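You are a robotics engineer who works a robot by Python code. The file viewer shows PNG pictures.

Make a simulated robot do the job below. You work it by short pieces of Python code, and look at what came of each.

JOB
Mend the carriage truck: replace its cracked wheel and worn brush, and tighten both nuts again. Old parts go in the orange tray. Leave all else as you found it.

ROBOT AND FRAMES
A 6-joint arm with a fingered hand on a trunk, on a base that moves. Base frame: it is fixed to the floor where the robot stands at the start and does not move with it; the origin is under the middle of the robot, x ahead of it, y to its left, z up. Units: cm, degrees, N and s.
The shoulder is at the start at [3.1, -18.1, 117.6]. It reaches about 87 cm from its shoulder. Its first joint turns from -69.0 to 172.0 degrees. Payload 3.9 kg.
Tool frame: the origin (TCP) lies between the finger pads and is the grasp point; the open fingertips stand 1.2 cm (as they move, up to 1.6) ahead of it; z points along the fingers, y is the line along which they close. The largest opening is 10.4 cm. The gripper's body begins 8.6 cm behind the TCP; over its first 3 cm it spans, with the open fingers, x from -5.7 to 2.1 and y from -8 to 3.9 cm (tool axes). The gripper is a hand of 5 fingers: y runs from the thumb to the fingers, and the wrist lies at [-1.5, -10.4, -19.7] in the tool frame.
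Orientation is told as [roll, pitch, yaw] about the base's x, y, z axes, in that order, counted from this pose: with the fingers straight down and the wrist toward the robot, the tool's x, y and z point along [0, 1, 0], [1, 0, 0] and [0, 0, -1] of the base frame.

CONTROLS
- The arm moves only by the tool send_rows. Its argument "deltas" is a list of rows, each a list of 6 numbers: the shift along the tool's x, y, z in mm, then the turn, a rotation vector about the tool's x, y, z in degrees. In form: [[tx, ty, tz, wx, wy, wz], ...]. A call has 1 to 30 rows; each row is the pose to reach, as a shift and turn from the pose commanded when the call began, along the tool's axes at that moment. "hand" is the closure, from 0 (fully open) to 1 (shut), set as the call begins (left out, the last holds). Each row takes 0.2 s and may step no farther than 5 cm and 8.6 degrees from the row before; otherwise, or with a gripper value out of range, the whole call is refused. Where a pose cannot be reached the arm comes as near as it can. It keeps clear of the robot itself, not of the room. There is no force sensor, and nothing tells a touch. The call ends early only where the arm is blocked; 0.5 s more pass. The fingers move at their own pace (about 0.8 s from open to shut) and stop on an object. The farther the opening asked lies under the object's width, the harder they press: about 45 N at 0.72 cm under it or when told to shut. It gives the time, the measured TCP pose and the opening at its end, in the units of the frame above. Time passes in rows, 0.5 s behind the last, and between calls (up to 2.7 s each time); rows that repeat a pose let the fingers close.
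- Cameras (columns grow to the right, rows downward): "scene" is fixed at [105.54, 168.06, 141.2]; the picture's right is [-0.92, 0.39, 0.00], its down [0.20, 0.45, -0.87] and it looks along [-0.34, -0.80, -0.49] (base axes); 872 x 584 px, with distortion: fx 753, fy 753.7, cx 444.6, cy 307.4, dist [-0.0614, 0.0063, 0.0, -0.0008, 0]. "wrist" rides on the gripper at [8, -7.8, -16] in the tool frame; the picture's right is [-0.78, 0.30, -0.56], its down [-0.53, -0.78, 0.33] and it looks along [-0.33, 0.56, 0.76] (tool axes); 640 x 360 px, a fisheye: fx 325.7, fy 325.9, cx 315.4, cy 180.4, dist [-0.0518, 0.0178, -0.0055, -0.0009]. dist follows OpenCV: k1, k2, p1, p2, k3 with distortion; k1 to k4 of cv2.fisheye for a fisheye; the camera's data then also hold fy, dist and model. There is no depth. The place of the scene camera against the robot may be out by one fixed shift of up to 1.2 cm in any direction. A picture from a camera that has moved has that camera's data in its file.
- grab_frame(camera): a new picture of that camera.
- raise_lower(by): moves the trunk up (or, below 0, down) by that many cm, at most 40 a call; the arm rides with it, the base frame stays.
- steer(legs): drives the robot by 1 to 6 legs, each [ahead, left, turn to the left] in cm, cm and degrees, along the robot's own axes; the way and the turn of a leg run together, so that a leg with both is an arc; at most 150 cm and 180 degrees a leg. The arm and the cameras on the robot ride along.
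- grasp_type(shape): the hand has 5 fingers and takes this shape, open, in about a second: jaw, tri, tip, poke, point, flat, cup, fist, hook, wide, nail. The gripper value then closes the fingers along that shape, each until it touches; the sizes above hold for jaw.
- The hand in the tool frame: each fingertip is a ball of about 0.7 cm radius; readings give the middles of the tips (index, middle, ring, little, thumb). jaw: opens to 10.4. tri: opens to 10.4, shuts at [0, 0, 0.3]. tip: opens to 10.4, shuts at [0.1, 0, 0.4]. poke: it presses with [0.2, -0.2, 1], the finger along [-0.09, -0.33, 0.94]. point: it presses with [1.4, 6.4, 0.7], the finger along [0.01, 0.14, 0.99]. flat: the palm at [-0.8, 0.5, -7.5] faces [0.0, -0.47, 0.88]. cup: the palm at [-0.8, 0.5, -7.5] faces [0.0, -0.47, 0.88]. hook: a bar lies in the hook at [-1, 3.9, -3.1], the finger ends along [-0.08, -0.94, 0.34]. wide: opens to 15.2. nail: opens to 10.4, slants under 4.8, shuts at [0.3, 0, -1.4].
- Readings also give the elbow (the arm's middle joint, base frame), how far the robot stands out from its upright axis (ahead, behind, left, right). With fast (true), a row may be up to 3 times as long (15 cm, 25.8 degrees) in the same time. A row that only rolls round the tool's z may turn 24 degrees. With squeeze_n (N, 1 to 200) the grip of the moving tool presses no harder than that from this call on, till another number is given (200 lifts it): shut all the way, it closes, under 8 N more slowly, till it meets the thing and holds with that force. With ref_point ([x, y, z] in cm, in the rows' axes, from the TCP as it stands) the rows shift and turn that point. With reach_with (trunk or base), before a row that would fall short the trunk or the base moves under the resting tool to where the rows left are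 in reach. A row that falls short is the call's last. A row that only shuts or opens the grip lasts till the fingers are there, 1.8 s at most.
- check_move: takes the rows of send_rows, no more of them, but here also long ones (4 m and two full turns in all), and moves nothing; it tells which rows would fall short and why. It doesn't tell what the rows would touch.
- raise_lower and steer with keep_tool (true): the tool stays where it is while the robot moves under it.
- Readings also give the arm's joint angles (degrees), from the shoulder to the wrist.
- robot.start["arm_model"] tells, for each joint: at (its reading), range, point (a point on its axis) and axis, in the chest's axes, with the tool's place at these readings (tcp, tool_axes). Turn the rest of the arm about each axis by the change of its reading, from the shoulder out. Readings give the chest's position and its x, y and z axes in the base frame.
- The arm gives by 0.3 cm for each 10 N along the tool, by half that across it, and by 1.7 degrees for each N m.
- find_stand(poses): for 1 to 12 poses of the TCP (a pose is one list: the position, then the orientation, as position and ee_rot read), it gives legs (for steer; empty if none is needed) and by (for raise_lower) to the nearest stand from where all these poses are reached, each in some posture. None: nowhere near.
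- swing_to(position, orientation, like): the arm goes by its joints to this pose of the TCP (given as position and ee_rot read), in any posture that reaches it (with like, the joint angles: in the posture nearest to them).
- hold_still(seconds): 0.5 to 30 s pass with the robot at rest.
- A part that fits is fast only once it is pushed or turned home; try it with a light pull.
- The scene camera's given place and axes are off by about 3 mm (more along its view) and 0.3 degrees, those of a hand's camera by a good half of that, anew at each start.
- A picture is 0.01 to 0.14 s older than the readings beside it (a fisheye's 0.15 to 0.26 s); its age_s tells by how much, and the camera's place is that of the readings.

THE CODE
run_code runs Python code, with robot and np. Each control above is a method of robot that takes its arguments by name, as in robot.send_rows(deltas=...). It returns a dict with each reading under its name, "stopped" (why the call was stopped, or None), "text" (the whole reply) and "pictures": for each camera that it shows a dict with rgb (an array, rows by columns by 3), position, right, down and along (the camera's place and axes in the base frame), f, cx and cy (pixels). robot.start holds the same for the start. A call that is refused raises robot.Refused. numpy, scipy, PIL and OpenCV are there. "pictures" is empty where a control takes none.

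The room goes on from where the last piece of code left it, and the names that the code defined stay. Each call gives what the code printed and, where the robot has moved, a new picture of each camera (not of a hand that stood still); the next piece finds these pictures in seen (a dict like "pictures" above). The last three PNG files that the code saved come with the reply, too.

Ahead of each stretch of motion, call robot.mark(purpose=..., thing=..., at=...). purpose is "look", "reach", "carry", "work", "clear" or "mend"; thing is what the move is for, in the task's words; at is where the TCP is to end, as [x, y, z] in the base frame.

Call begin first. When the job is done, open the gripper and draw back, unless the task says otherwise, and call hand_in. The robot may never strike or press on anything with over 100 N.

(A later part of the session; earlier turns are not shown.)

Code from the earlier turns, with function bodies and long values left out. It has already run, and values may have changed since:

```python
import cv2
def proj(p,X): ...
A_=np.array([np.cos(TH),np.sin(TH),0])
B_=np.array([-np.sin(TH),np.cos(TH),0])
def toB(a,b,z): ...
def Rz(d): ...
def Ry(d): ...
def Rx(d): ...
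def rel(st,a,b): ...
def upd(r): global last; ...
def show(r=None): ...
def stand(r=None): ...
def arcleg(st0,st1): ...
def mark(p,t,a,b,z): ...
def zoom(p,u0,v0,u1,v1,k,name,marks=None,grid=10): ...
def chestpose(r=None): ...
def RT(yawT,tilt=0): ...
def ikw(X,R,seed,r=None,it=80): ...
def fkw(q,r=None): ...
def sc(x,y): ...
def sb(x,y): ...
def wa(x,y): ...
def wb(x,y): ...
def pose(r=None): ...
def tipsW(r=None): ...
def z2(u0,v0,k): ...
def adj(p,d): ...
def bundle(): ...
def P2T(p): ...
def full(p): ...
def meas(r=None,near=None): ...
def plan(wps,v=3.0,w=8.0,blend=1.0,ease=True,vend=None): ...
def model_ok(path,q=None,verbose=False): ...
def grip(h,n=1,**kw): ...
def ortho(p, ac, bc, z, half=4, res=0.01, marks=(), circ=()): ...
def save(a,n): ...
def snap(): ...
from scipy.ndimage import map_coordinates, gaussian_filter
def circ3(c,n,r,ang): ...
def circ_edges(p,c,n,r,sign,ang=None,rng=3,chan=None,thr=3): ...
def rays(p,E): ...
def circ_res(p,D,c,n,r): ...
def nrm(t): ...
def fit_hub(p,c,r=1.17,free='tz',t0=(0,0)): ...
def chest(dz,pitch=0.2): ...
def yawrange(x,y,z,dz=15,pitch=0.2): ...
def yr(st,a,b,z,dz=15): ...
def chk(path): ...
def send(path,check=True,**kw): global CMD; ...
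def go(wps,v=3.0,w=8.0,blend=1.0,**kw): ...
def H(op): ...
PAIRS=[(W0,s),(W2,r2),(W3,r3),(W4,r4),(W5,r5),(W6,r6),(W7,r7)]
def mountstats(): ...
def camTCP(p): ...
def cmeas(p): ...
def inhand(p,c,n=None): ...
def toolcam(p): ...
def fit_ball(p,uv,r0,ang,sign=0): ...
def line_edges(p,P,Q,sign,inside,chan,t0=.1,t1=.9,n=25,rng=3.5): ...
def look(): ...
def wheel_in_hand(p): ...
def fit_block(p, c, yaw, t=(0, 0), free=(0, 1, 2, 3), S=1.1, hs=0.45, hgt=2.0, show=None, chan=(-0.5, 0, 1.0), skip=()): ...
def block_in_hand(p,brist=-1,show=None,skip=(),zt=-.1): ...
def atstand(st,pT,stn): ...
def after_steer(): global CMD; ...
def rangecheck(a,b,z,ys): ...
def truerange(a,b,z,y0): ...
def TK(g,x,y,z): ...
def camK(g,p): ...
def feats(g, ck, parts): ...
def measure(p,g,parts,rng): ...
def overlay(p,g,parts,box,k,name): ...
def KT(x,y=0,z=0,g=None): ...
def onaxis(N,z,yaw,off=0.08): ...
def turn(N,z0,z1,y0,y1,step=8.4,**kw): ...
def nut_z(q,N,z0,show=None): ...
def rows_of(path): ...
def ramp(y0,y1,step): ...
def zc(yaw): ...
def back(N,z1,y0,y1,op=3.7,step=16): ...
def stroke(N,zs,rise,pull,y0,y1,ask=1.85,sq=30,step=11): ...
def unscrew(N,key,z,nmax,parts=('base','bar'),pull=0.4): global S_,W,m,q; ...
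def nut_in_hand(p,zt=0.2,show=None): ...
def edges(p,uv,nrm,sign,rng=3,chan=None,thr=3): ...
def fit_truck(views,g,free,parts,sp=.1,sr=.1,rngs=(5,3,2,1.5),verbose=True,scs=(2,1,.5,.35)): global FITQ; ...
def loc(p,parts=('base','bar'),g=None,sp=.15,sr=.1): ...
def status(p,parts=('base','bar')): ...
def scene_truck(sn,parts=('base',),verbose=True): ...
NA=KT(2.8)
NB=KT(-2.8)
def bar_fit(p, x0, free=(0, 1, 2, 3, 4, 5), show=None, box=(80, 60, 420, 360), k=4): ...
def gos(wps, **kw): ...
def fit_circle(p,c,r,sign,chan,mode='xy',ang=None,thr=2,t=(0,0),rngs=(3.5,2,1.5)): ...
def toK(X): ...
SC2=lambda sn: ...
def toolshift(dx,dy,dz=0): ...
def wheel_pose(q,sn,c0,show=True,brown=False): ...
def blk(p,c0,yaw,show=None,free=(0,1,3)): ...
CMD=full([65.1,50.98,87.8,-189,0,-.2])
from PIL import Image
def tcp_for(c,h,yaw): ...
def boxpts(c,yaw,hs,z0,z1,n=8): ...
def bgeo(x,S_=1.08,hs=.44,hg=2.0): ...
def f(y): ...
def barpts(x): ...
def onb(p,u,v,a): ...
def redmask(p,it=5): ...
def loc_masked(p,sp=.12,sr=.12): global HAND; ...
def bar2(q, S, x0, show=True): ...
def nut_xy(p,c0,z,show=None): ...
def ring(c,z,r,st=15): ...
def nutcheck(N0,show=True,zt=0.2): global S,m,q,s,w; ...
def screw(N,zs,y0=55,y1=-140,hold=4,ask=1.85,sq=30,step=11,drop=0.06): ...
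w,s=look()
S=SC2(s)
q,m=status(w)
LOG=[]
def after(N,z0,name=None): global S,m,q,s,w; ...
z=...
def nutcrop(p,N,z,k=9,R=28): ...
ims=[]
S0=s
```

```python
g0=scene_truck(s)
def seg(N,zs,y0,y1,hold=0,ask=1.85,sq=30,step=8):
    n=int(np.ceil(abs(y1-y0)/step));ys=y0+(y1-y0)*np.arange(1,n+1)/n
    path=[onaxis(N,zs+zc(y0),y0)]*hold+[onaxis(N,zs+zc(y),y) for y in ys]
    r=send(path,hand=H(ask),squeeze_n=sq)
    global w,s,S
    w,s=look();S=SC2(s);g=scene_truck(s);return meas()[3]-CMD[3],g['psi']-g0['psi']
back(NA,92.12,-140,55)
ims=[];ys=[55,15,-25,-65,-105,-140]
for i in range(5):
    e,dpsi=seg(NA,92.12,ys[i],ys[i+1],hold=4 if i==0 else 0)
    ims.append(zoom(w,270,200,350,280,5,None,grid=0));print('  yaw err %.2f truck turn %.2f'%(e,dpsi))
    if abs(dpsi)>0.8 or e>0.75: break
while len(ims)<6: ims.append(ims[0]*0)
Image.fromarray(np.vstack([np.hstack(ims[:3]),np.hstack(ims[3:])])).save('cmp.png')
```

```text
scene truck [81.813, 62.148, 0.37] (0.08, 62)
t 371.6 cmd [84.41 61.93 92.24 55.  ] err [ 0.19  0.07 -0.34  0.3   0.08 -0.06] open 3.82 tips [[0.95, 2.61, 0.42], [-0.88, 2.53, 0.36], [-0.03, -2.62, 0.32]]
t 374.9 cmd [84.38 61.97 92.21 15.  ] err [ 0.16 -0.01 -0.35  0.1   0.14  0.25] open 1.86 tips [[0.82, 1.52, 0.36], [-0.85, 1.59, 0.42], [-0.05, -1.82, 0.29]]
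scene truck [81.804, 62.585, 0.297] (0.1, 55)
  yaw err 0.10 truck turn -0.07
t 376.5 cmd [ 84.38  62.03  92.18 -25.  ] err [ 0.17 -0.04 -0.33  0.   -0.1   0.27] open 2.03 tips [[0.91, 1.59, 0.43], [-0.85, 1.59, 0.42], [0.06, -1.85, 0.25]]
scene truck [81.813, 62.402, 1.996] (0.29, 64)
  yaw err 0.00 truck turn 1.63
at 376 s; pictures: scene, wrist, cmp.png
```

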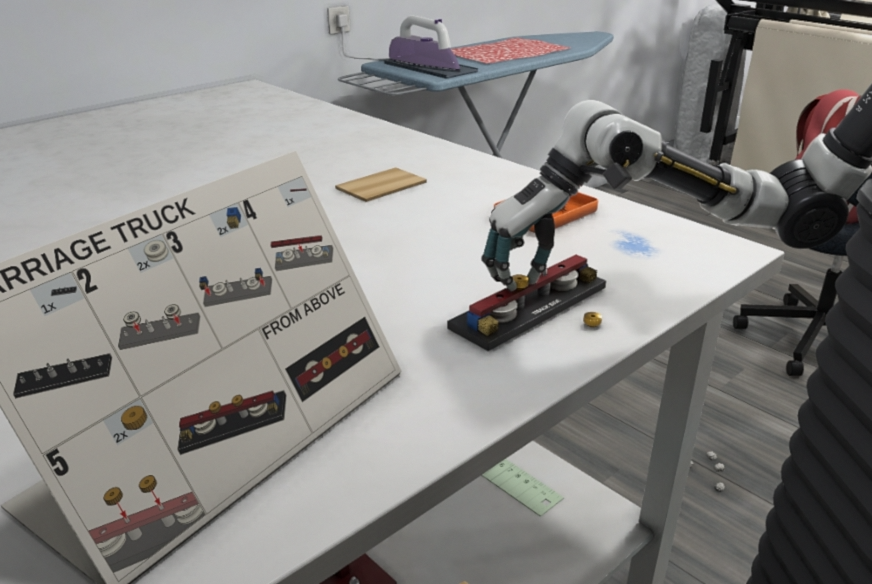

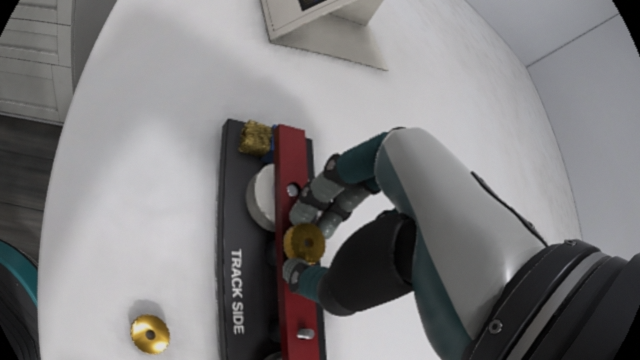

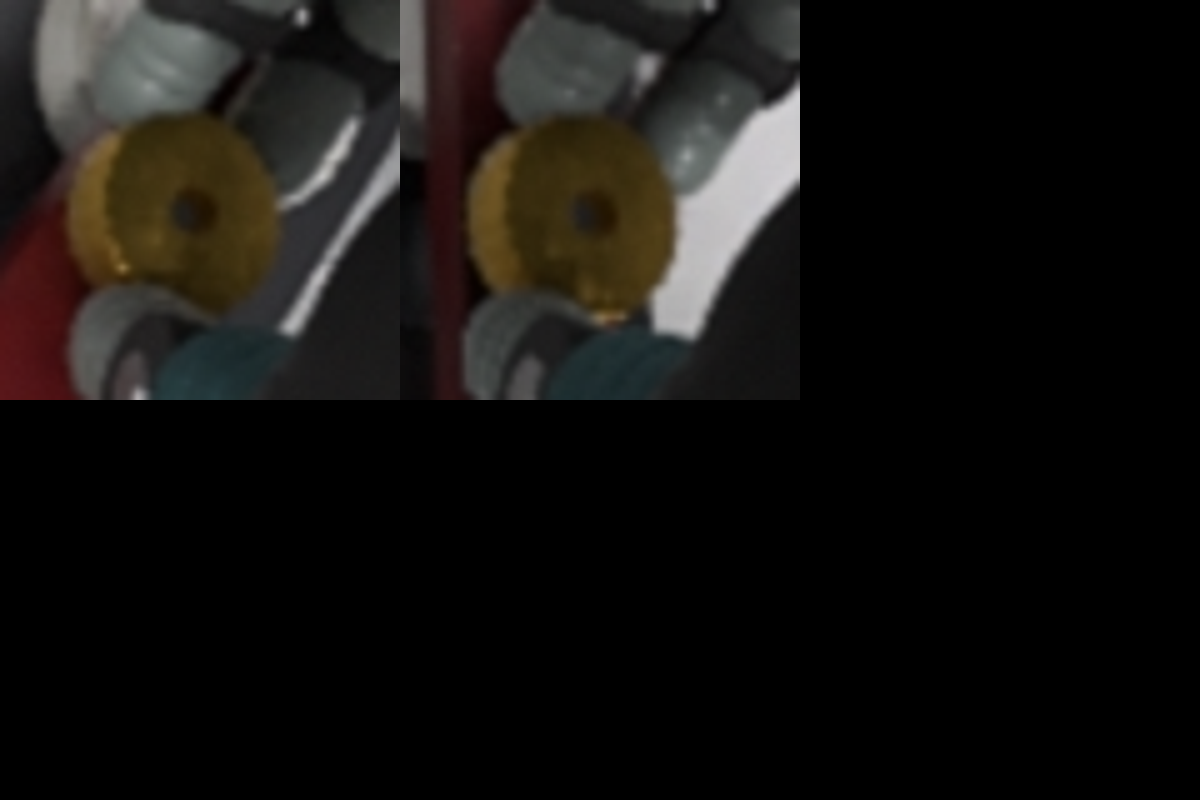

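```python
def shift(s0,s1,box):
    u0,v0,u1,v1=box;k=8
    f=lambda p,b:cv2.resize(p['rgb'][b[1]:b[3],b[0]:b[2]].astype(np.float32),None,fx=k,fy=k,interpolation=cv2.INTER_CUBIC)
    T=f(s0,box);I=f(s1,(u0-8,v0-8,u1+8,v1+8));R=cv2.matchTemplate(I,T,cv2.TM_CCOEFF_NORMED);_,mx,_,l=cv2.minMaxLoc(R)
    return np.array([l[0]/k-8,l[1]/k-8,mx])
def truck_shift(s1): 
    a,b=shift(S0,s1,(442,300,500,340)),shift(S0,s1,(578,255,610,292));print('  truck ends moved px',a,b);return max(np.abs(a[:2]).max(),np.abs(b[:2]).max())
print(truck_shift(s))
def seg(N,zs,y0,y1,hold=0,ask=1.85,sq=30,step=8):
    n=int(np.ceil(abs(y1-y0)/step));ys=y0+(y1-y0)*np.arange(1,n+1)/n
    path=[onaxis(N,zs+zc(y0),y0)]*hold+[onaxis(N,zs+zc(y),y) for y in ys]
    r=send(path,hand=H(ask),squeeze_n=sq)
    global w,s,S
    w,s=look();S=SC2(s);return meas()[3]-CMD[3],truck_shift(s)
ims=[]
if truck_shift(s)<0.6:
  for i in range(2,5):
    e,d=seg(NA,92.12,ys[i],ys[i+1])
    ims.append(zoom(w,270,200,350,280,5,None,grid=0));print('  yaw err %.2f'%e)
    if d>0.8 or e>0.75: break
  Image.fromarray(np.hstack(ims)).save('cmp.png')
```

```text
truck ends moved px [ 0.   -0.12  0.99] [0.   0.   0.99]
0.125
  truck ends moved px [ 0.   -0.12  0.99] [0.   0.   0.99]
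t 378.0 cmd [ 84.42  62.07  92.15 -65.  ] err [ 0.    0.01 -0.22  0.    0.05  0.36] open 1.84 tips [[0.91, 1.59, 0.43], [-0.85, 1.59, 0.42], [0.06, -1.85, 0.25]]
  truck ends moved px [ 0.   -0.12  0.99] [0. 0. 1.]
  yaw err 0.00
t 379.6 cmd [  84.48   62.07   92.12 -105.  ] err [ 0.13  0.03 -0.2  -0.    0.08  0.29] open 2.04 tips [[0.91, 1.59, 0.43], [-0.85, 1.59, 0.42], [0.06, -1.85, 0.25]]
  truck ends moved px [ 0.   -0.12  0.99] [0. 0. 1.]
  yaw err -0.00
t 381.1 cmd [  84.52   62.04   92.09 -140.  ] err [ 0.11 -0.01 -0.21  0.2   0.05  0.56] open 1.95 tips [[0.88, 1.68, 0.41], [-0.85, 1.68, 0.37], [-0.06, -1.9, 0.31]]
  truck ends moved px [0. 0. 1.] [0. 0. 1.]
  yaw err 0.20
at 381 s; pictures: scene, wrist, cmp.png
```

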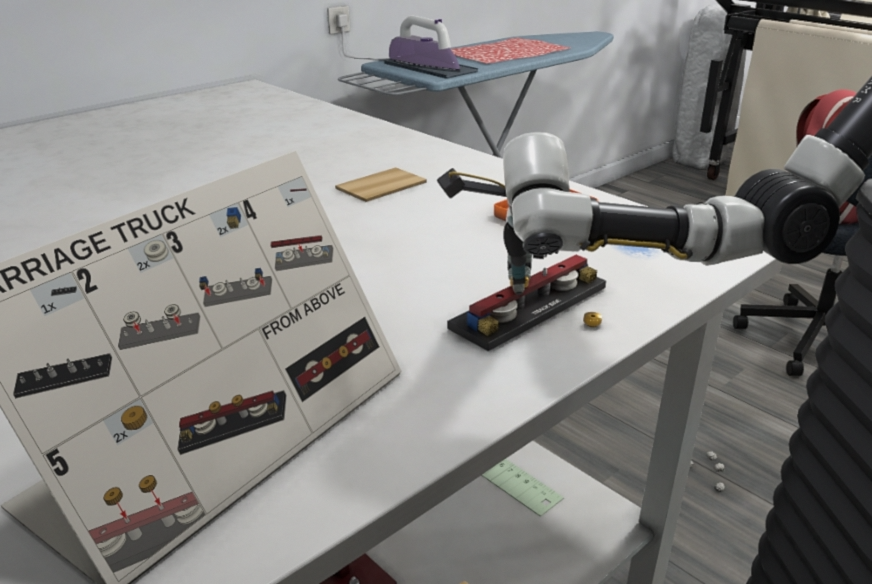

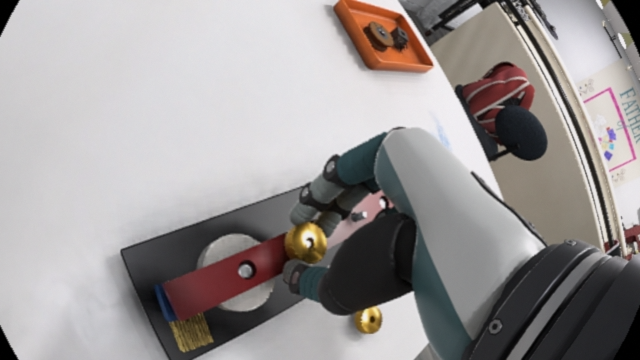

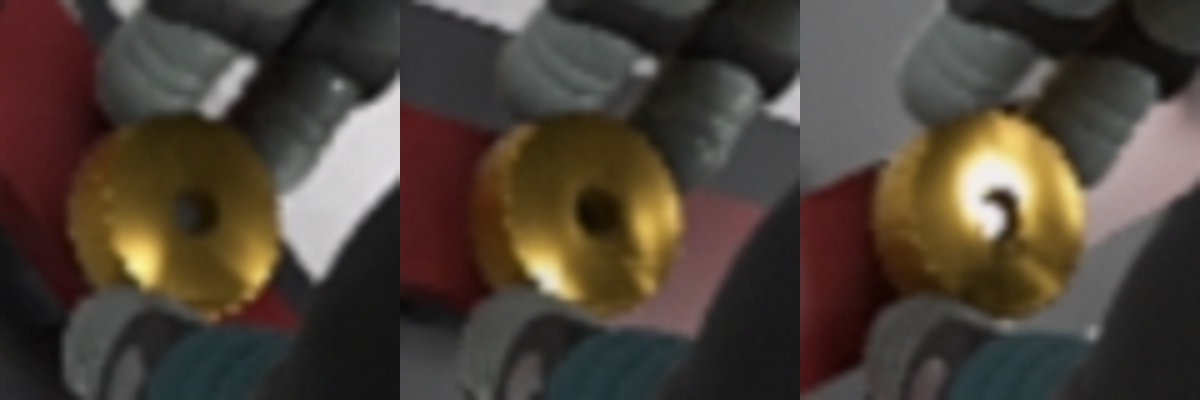

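```python
z=after(NA,91.6)
A6=(w,q)
ims=[]
for i,N in ((19,NB),(32,NA)):
    p=PAIRS[i][0];qq,d=loc(p,('base',));ims.append(nutcrop(qq,N,91.6))
ims.append(nutcrop(LOG[2][1],NA,91.7));ims.append(nutcrop(q,NA,91.6))
Image.fromarray(np.vstack([np.hstack(ims[:2]),np.hstack(ims[2:])])).save('cmp.png')
def polar(qq,N,z,rs=np.linspace(.55,1.15,7)):
    c,r,e,n=fit_circle(qq,toB(N[0],N[1],z),.317,+1,(.6,.6,-.8),thr=1.0,rngs=(2.5,2,1.5))
    a=np.radians(np.arange(0,360,2));g=qq['rgb'].astype(float).mean(2);out=[]
    for r in rs:
        uv=proj(qq,c+r*(np.cos(a)[:,None]*A_+np.sin(a)[:,None]*B_));out.append(map_coordinates(g,[uv[:,1],uv[:,0]],order=3))
    return np.array(out)
import matplotlib;matplotlib.use('Agg');import matplotlib.pyplot as plt
def plotpol(L,name='pol.png'):
    plt.figure(figsize=(12,5))
    for lab,qq,N,z in L: plt.plot(np.arange(0,360,2),polar(qq,N,z,np.linspace(.75,1.1,5)).mean(0),label=lab)
    plt.legend();plt.grid();plt.xticks(np.arange(0,361,15));plt.tight_layout();plt.savefig(name);plt.close()
Q19=loc(PAIRS[19][0],('base',))[0];Q32=loc(PAIRS[32][0],('base',))[0]
plotpol([('B found',Q19,NB,91.6),('A found',Q32,NA,91.6),('A stroke2',LOG[0][1],NA,91.8),('A stroke4',LOG[2][1],NA,91.7),('A stroke5',LOG[3][1],NA,91.63),('A now',q,NA,91.6)])
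```

```text
view shift [-0.05 -0.12  0.07 -0.02  0.01  0.1 ] true TCP [  84.65   62.09   91.82 -139.82    0.03    0.46] true-CMD [ 0.13  0.05 -0.27  0.18  0.03  0.46] (0.19, 49)
  nut top z 91.59 miss 0.03 r 0.31 n 21
Traceback (most recent call last):
  File "code130", line 14, in <module>
    import matplotlib;matplotlib.use('Agg');import matplotlib.pyplot as plt
    ^^^^^^^^^^^^^^^^^
ModuleNotFoundError: No module named 'matplotlib'
at 381 s; pictures: cmp.png
```

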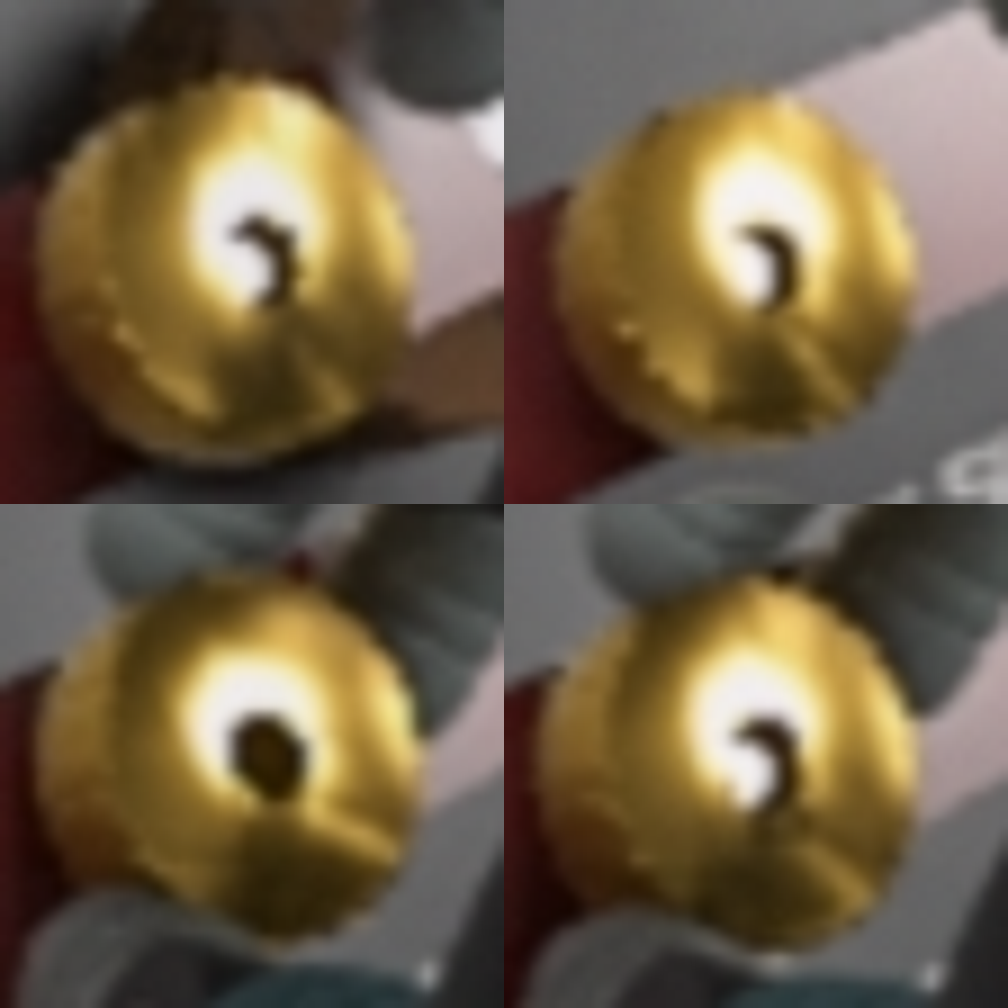

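```python
back(NA,92.1,-140,-100,op=3.3,step=12)
ims=[]
for y0,y1,h in ((-100,-120,4),(-120,-140,0)):
    e,d=seg(NA,92.1,y0,y1,hold=h,ask=1.75,sq=42,step=5)
    ims.append(zoom(w,270,200,350,280,5,None,grid=0));print('  yaw err %.2f'%e)
    if d>0.8: break
z=after(NA,91.6)
ims=[nutcrop(Q32,NA,91.6),nutcrop(A6[1],NA,91.6),nutcrop(q,NA,91.6)]
Image.fromarray(np.hstack(ims)).save('cmp.png')
```

```text
t 383.7 cmd [  84.47   62.07   92.1  -100.  ] err [ 0.21  0.04 -0.31  0.1   0.05  0.3 ] open 3.3 tips [[0.93, 2.37, 0.43], [-0.91, 2.37, 0.49], [-0.13, -2.43, 0.34]]
t 386.4 cmd [  84.5    62.06   92.09 -120.  ] err [ 0.3  -0.13 -0.27  0.   -0.33  0.42] open 1.96 tips [[0.93, 1.41, 0.26], [-0.92, 1.73, 0.41], [-0.04, -1.61, 0.13]]
  truck ends moved px [ 0.   -0.12  0.99] [0. 0. 1.]
  yaw err 0.00
t 387.8 cmd [  84.52   62.04   92.07 -140.  ] err [ 0.11 -0.08 -0.16  0.2  -0.27  0.16] open 1.96 tips [[0.9, 1.51, 0.43], [-0.87, 1.57, 0.33], [-0.11, -1.69, 0.15]]
  truck ends moved px [-0.12  0.    1.  ] [0.12 0.   1.  ]
  yaw err 0.20
  view shift [ 0.07 -0.11 -0.01 -0.01 -0.01  0.1 ] true TCP [  84.72   62.12   91.8  -139.76   -0.31    0.23] true-CMD [ 0.2   0.07 -0.27  0.24 -0.31  0.23] (0.16, 48)
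  nut top z 91.59 miss 0.04 r 0.32 n 23
Traceback (most recent call last):
  File "code131", line 8, in <module>
    ims=[nutcrop(Q32,NA,91.6),nutcrop(A6[1],NA,91.6),nutcrop(q,NA,91.6)]
                 ^^^
NameError: name 'Q32' is not defined
at 388 s; pictures: scene, wrist
```

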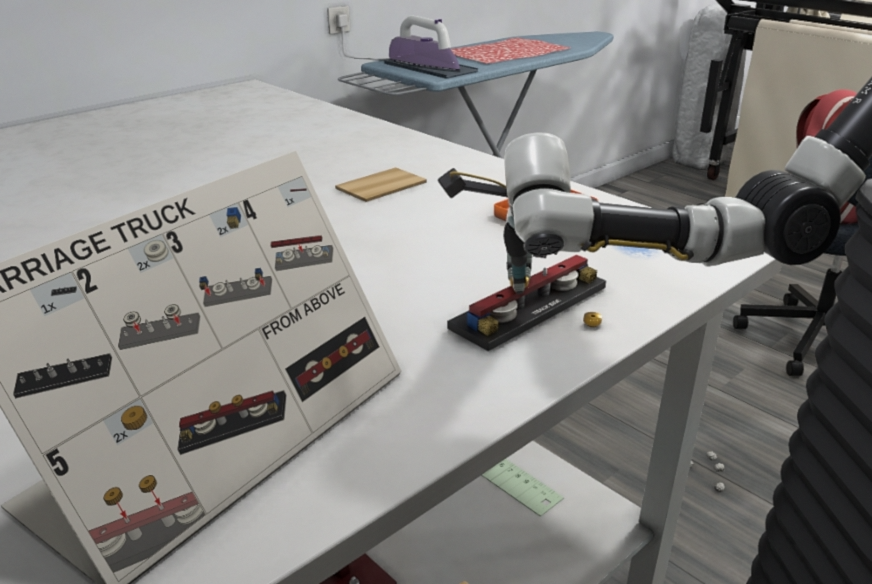

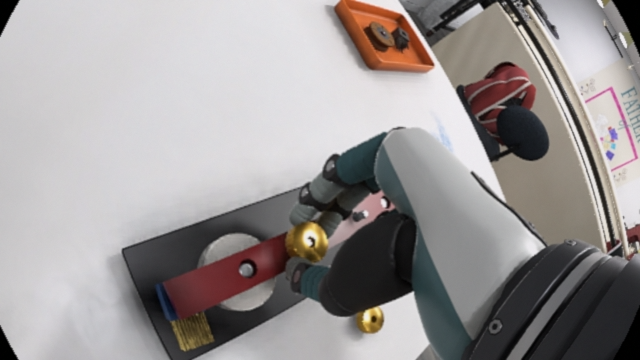

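```python
Q19=loc(PAIRS[19][0],('base',))[0];Q32=loc(PAIRS[32][0],('base',))[0]
A7=(w,q)
def toporth(qq,N,z,k=160,R=1.45):
    c,r,e,n=fit_circle(qq,toB(N[0],N[1],z),.317,+1,(.6,.6,-.8),thr=1.0,rngs=(2.5,2,1.5))
    t=np.linspace(-R,R,int(2*R*k));X,Y=np.meshgrid(t,-t);P=c+X.reshape(-1,1)*A_+Y.reshape(-1,1)*B_;uv=proj(qq,P)
    im=np.stack([map_coordinates(qq['rgb'][...,i].astype(float),[uv[:,1],uv[:,0]],order=3) for i in range(3)],1).reshape(len(t),len(t),3).clip(0,255).astype(np.uint8).copy()
    o=len(t)/2
    for a in range(0,360,10):
        ca,sa=np.cos(np.radians(a)),-np.sin(np.radians(a));cv2.line(im,(int(o+1.32*k*ca),int(o+1.32*k*sa)),(int(o+(1.44 if a%30==0 else 1.38)*k*ca),int(o+(1.44 if a%30==0 else 1.38)*k*sa)),(0,255,255),1)
    return im
ims=[toporth(Q19,NB,91.6),toporth(Q32,NA,91.6),toporth(A6[1],NA,91.6),toporth(q,NA,91.6)]
Image.fromarray(np.vstack([np.hstack(ims[:2]),np.hstack(ims[2:])])).save('cmp.png')
```

```text
at 388 s; pictures: cmp.png
```

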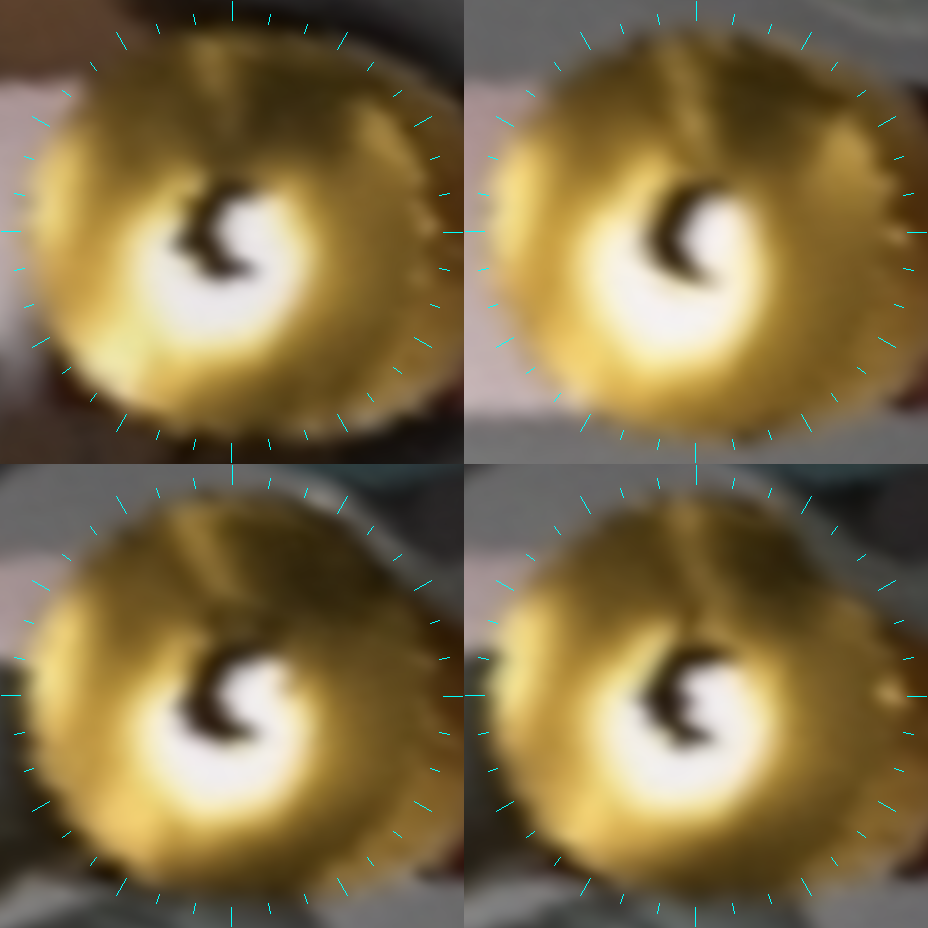

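```python
mark('clear','nut',NA[0],NA[1],94)
p1=plan([CMD+[0,0,2.2,0,0,0]],v=1.2,blend=0.5)
r=send(np.vstack([[CMD]*2,p1[:-1]]),hand=H(3.8))
mark('reach','nut',78.6,70.8,87.3)
r=gos([[82.3,63.3,95,-45,0,-0.2],[78.7,69.9,93.8,42,0,-0.2],[78.35,70.82,91.5,50,0,-0.2],[78.35,70.82,88.9,50,0,-0.2]],v=[2,2,1.6,1.0],w=8,hand=H(3.9))
w,s=look();S=SC2(s)
print(cmeas(w))
h,rim=nut_xy(w,(78.6,70.8),87.0,'n.png')
Image.fromarray(w['rgb']).resize((1280,720),Image.BICUBIC).save('w.png')
zoom(s,440,230,620,370,6,'s.png')
```

```text
t 389.8 cmd [  84.52   62.04   94.03 -140.  ] err [ 0.3   0.08 -0.29  0.2  -0.27  0.16] open 3.7 tips [[0.77, 2.53, 0.44], [-0.8, 2.78, 0.37], [-0.04, -2.69, 0.26]]
t 396.5 cmd [78.35 70.82 88.9  50.  ] err [ 0.15 -0.   -0.26  0.1   0.13  0.35] open 3.8 tips [[0.77, 2.53, 0.44], [-0.8, 2.78, 0.37], [0.04, -2.79, 0.23]]
[78.62 70.96 88.59 50.07  0.    0.07]
  hole [78.71 70.87 87.  ] r 0.34 49 in hand [-0.13 -0.02  1.59] | rim [78.81 70.92 86.32] r 1.33 42 [-0.17  0.09  2.27]
at 397 s; pictures: scene, wrist, n.png, w.png, s.png
```

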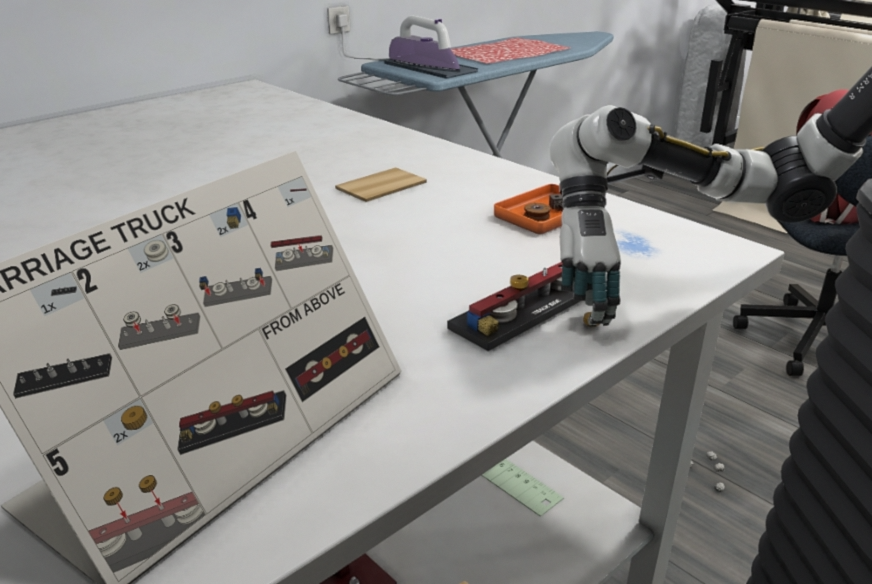

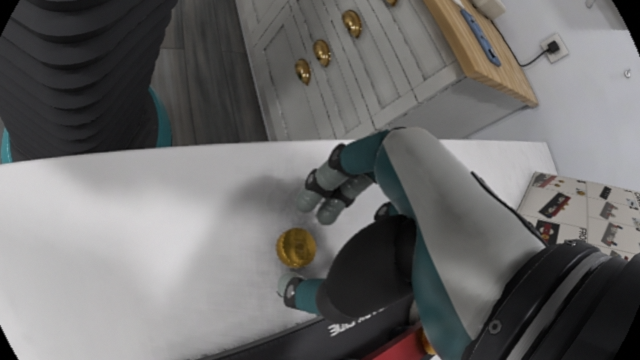

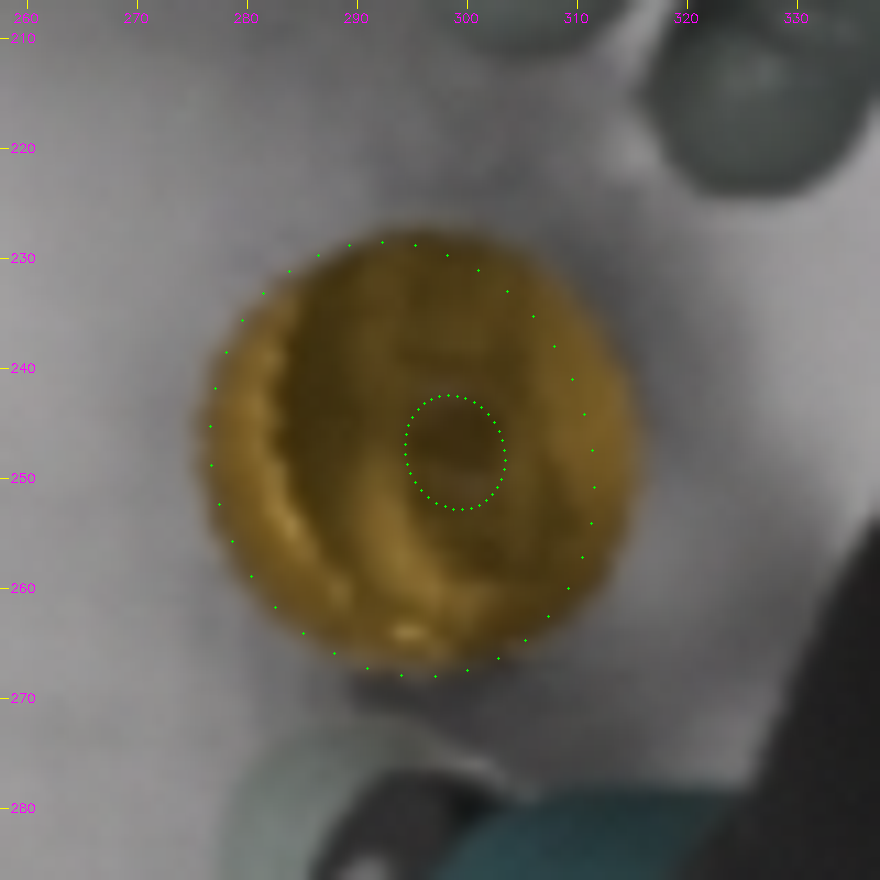

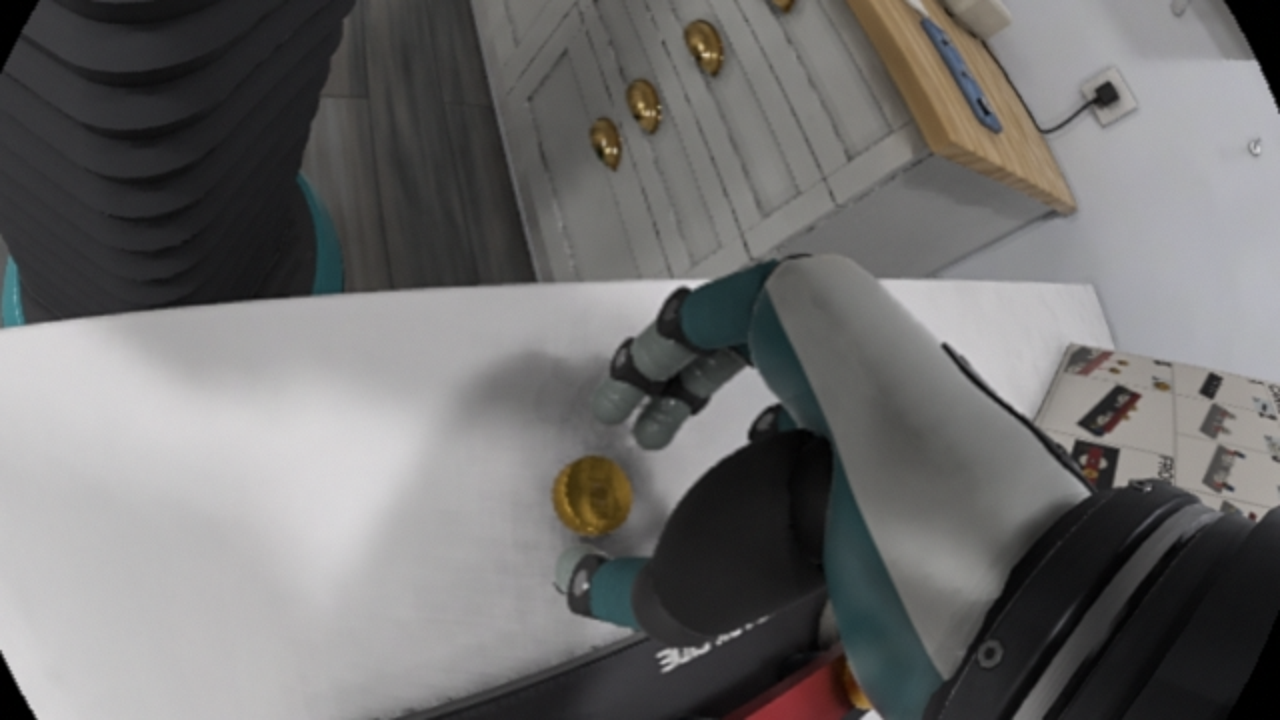

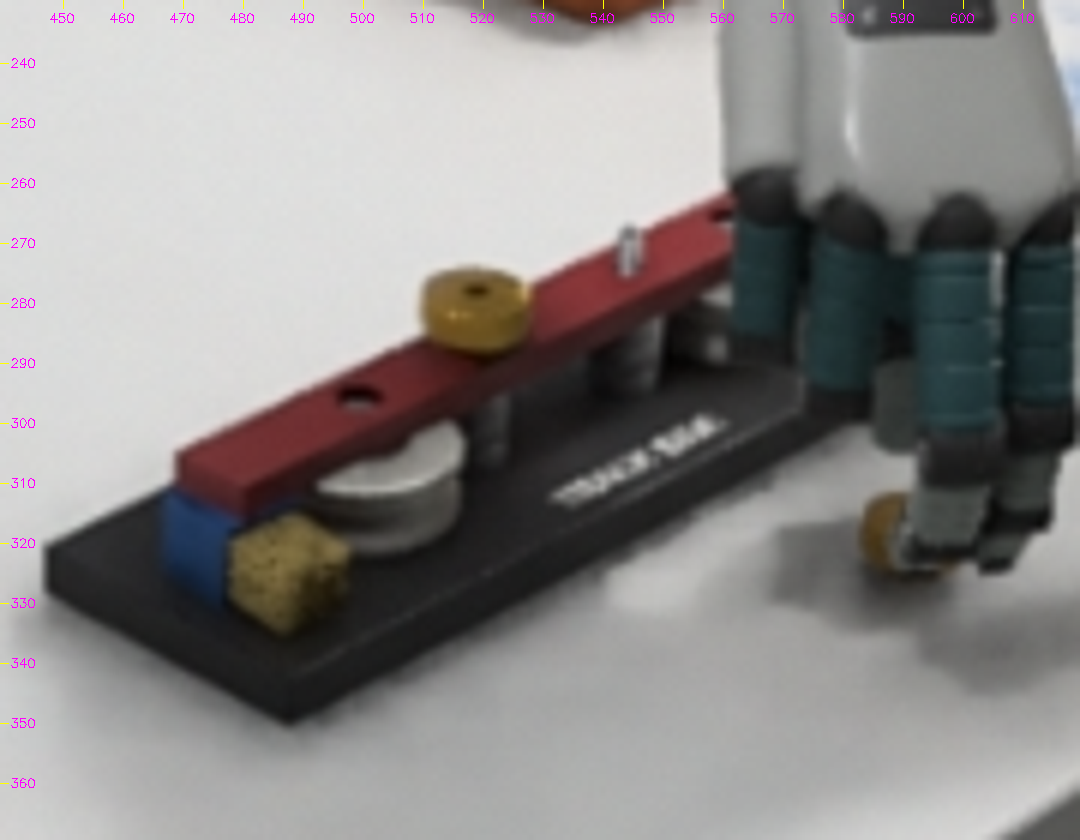

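```python
T=CMD+toolshift(-0.09,-0.05);T[2]=87.5
r=go([T],v=0.45,blend=0.5)
r=grip(H(1.95),n=3,squeeze_n=20)
w,s=look();S=SC2(s)
print(cmeas(w))
c=nut_in_hand(w,0.2,'w.png')
```

```text
t 397.7 cmd [78.39 70.72 87.5  50.  ] err [-0.09  0.05 -0.27  0.1   0.13  0.35] open 3.82 tips [[0.77, 2.53, 0.44], [-0.8, 2.78, 0.37], [0.04, -2.79, 0.23]]
t 399.7 cmd [78.39 70.72 87.5  50.  ] err [-0.08  0.04 -0.25  0.1   0.06  0.28] open 2.09 tips [[0.93, 1.73, 0.24], [-0.78, 1.83, 0.37], [-0.06, -1.68, 0.17]]
[78.69 70.75 87.14 50.06 -0.05  0.07]
  nut hole in hand [-0.03  0.26  0.2 ] px [310.85 239.14] r 0.31 24
at 400 s; pictures: scene, wrist, w.png
```

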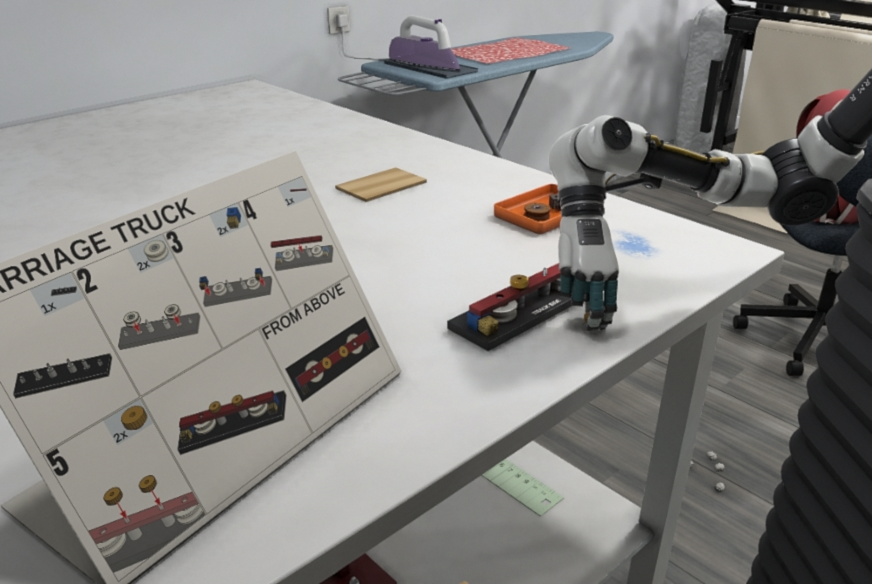

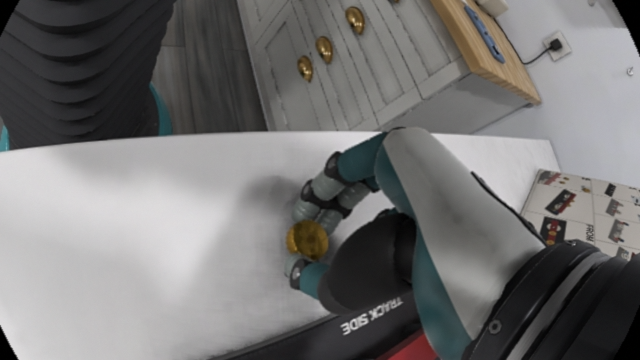

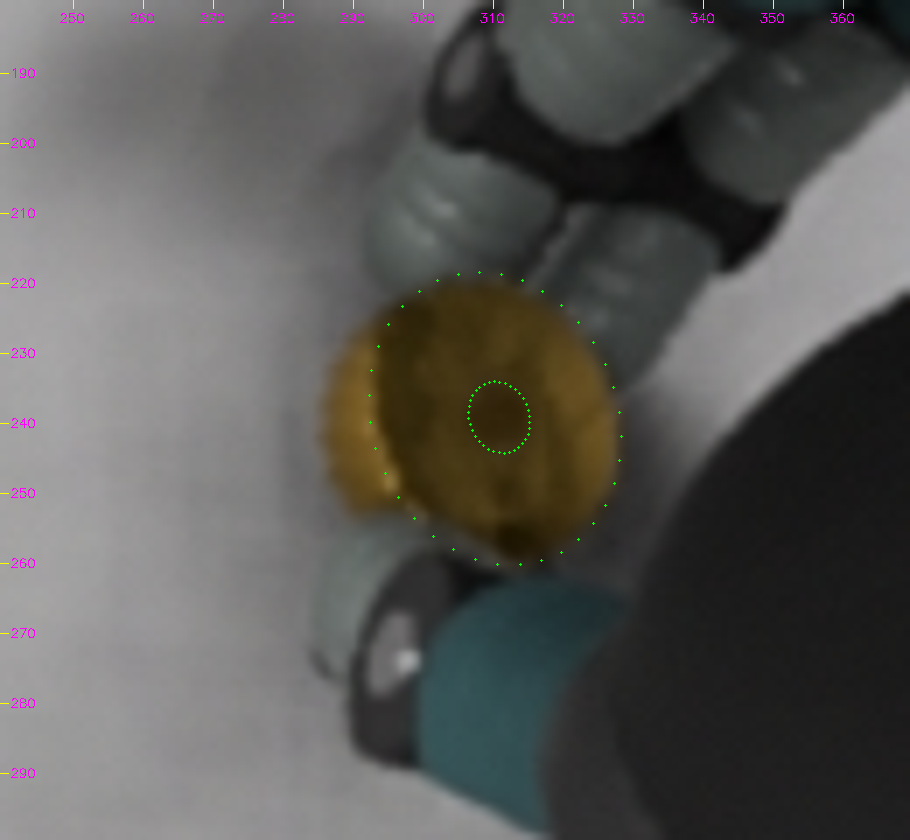

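```python
mark('carry','nut',NB[0],NB[1],92.2)
T=full([NB[0]-0.29,NB[1]+0.02,93.55,55,0,-0.2])
r=gos([[78.4,70.5,93.0,50,0,-0.2],[78.5,68.3,94.8,52,0,-0.2],[T[0],T[1],94.8,55,0,-0.2],T],v=[1.6,1.8,1.8,0.5],blend=1.0)
d=nutcheck(NB)
```

```text
t 403.2 cmd [78.71 62.01 93.55 55.  ] err [ 0.07 -0.06 -0.27  0.3  -0.3   0.29] open 2.02 tips [[0.94, 1.69, 0.47], [-0.95, 1.71, 0.48], [0.05, -1.75, 0.3]]
  view shift [ 0.02 -0.03  0.06  0.   -0.01 -0.04] true TCP [78.91 62.02 93.22 55.34 -0.3   0.15] true-CMD [ 0.2   0.01 -0.33  0.34 -0.3   0.35] (0.1, 53)
  view shift [ 0.04 -0.03  0.15 -0.04  0.02 -0.03] true TCP [78.92 62.02 93.3  55.35 -0.33  0.2 ] true-CMD [ 0.21  0.01 -0.25  0.35 -0.33  0.4 ] (0.18, 87)
  nut hole in hand [-0.01  0.11  0.2 ] px [309.92 241.16] r 0.31 22
nut top [78.98 62.1  93.02] stud - nut [ 0.02 -0.11]
nut top [78.99 62.1  93.1 ] stud - nut [ 0.01 -0.11]
at 403 s; pictures: scene, wrist, w.png, s.png
```

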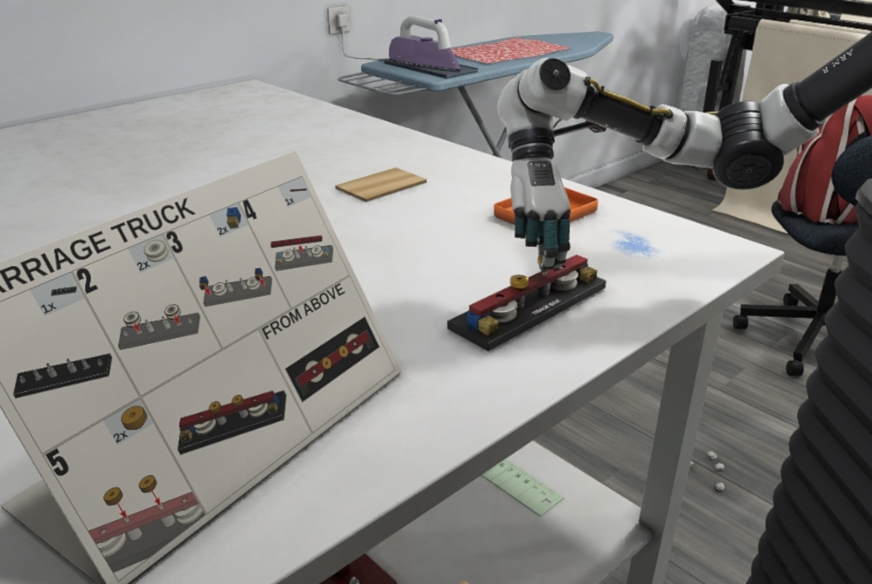

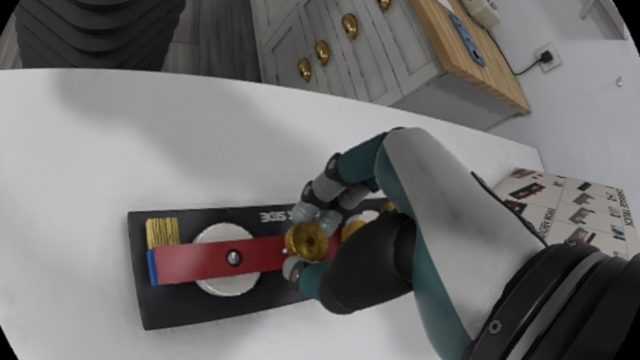

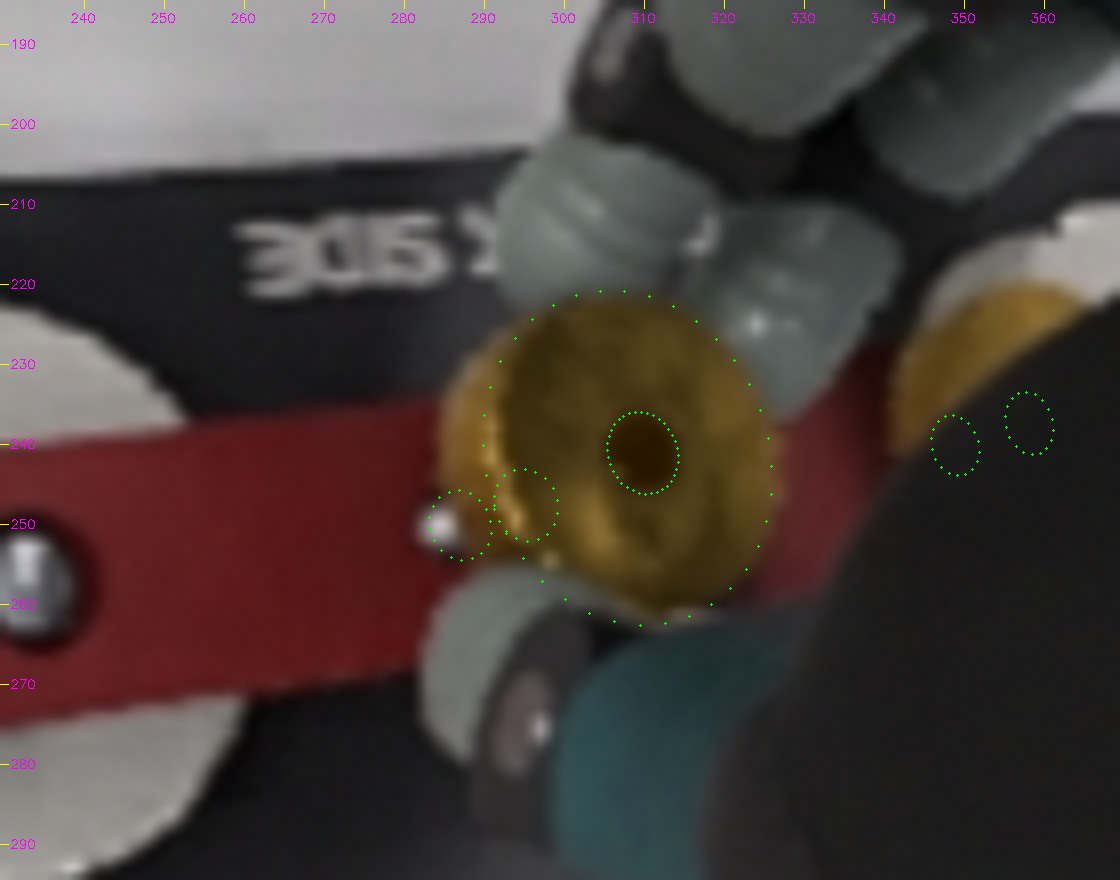

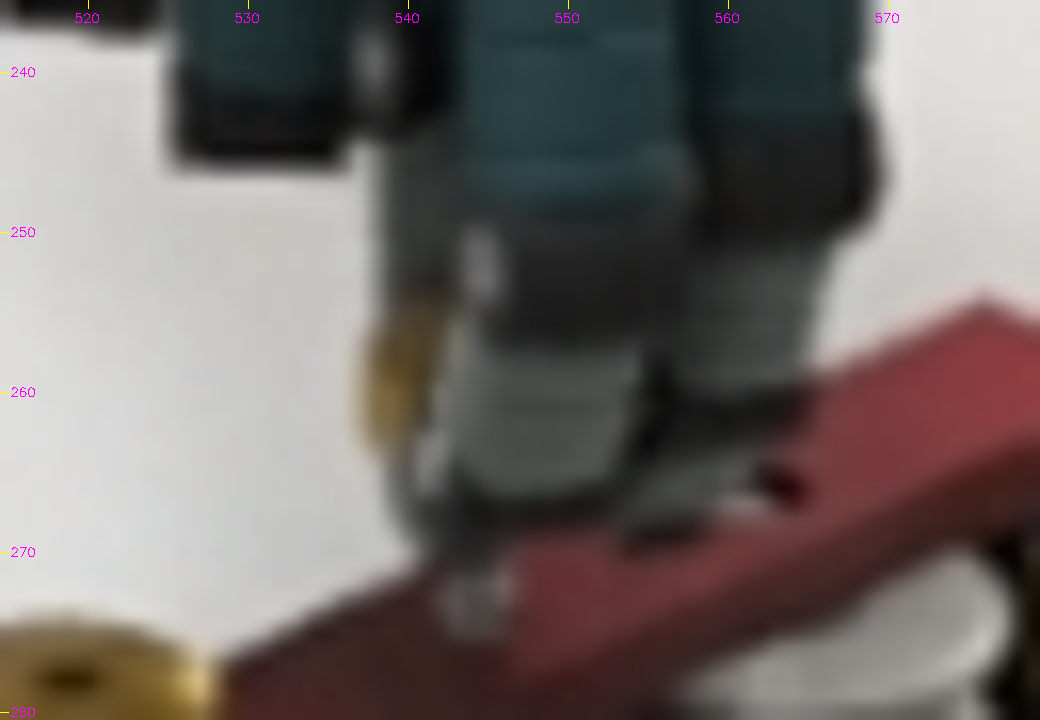

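```python
mark('work','nut',NB[0],NB[1],92.1)
r=gos([CMD+[0.03,-0.1,-0.2,0,0,0],CMD+[0.03,-0.1,-1.22,0,0,0]],v=[0.15,0.2],blend=0.4)
d=nutcheck(NB)
z=nut_z(loc(w,('base',))[0],NB,91.95)
```

```text
t 405.6 cmd [78.74 61.91 92.33 55.  ] err [ 0.02 -0.06 -0.12  0.3  -0.3   0.29] open 2.08 tips [[0.94, 1.58, 0.28], [-0.85, 1.66, 0.35], [0.09, -1.72, 0.24]]
  view shift [ 0.05  0.13 -0.04  0.02 -0.01 -0.  ] true TCP [78.96 61.94 92.18 55.26 -0.3   0.09] true-CMD [ 0.22  0.03 -0.15  0.26 -0.3   0.29] (0.09, 52)
  view shift [0.07 0.12 0.05 0.01 0.03 0.  ] true TCP [78.97 61.93 92.26 55.27 -0.3   0.14] true-CMD [ 0.23  0.02 -0.07  0.27 -0.3   0.34] (0.21, 85)
  nut hole in hand [0.01 0.04 0.2 ] px [309.26 241.87] r 0.32 24
nut top [78.97 61.98 91.98] stud - nut [0.03 0.01]
nut top [78.98 61.97 92.06] stud - nut [0.02 0.01]
  nut top z 91.94 miss 0.00 r 0.32 n 23
at 406 s; pictures: scene, wrist, w.png, s.png
```

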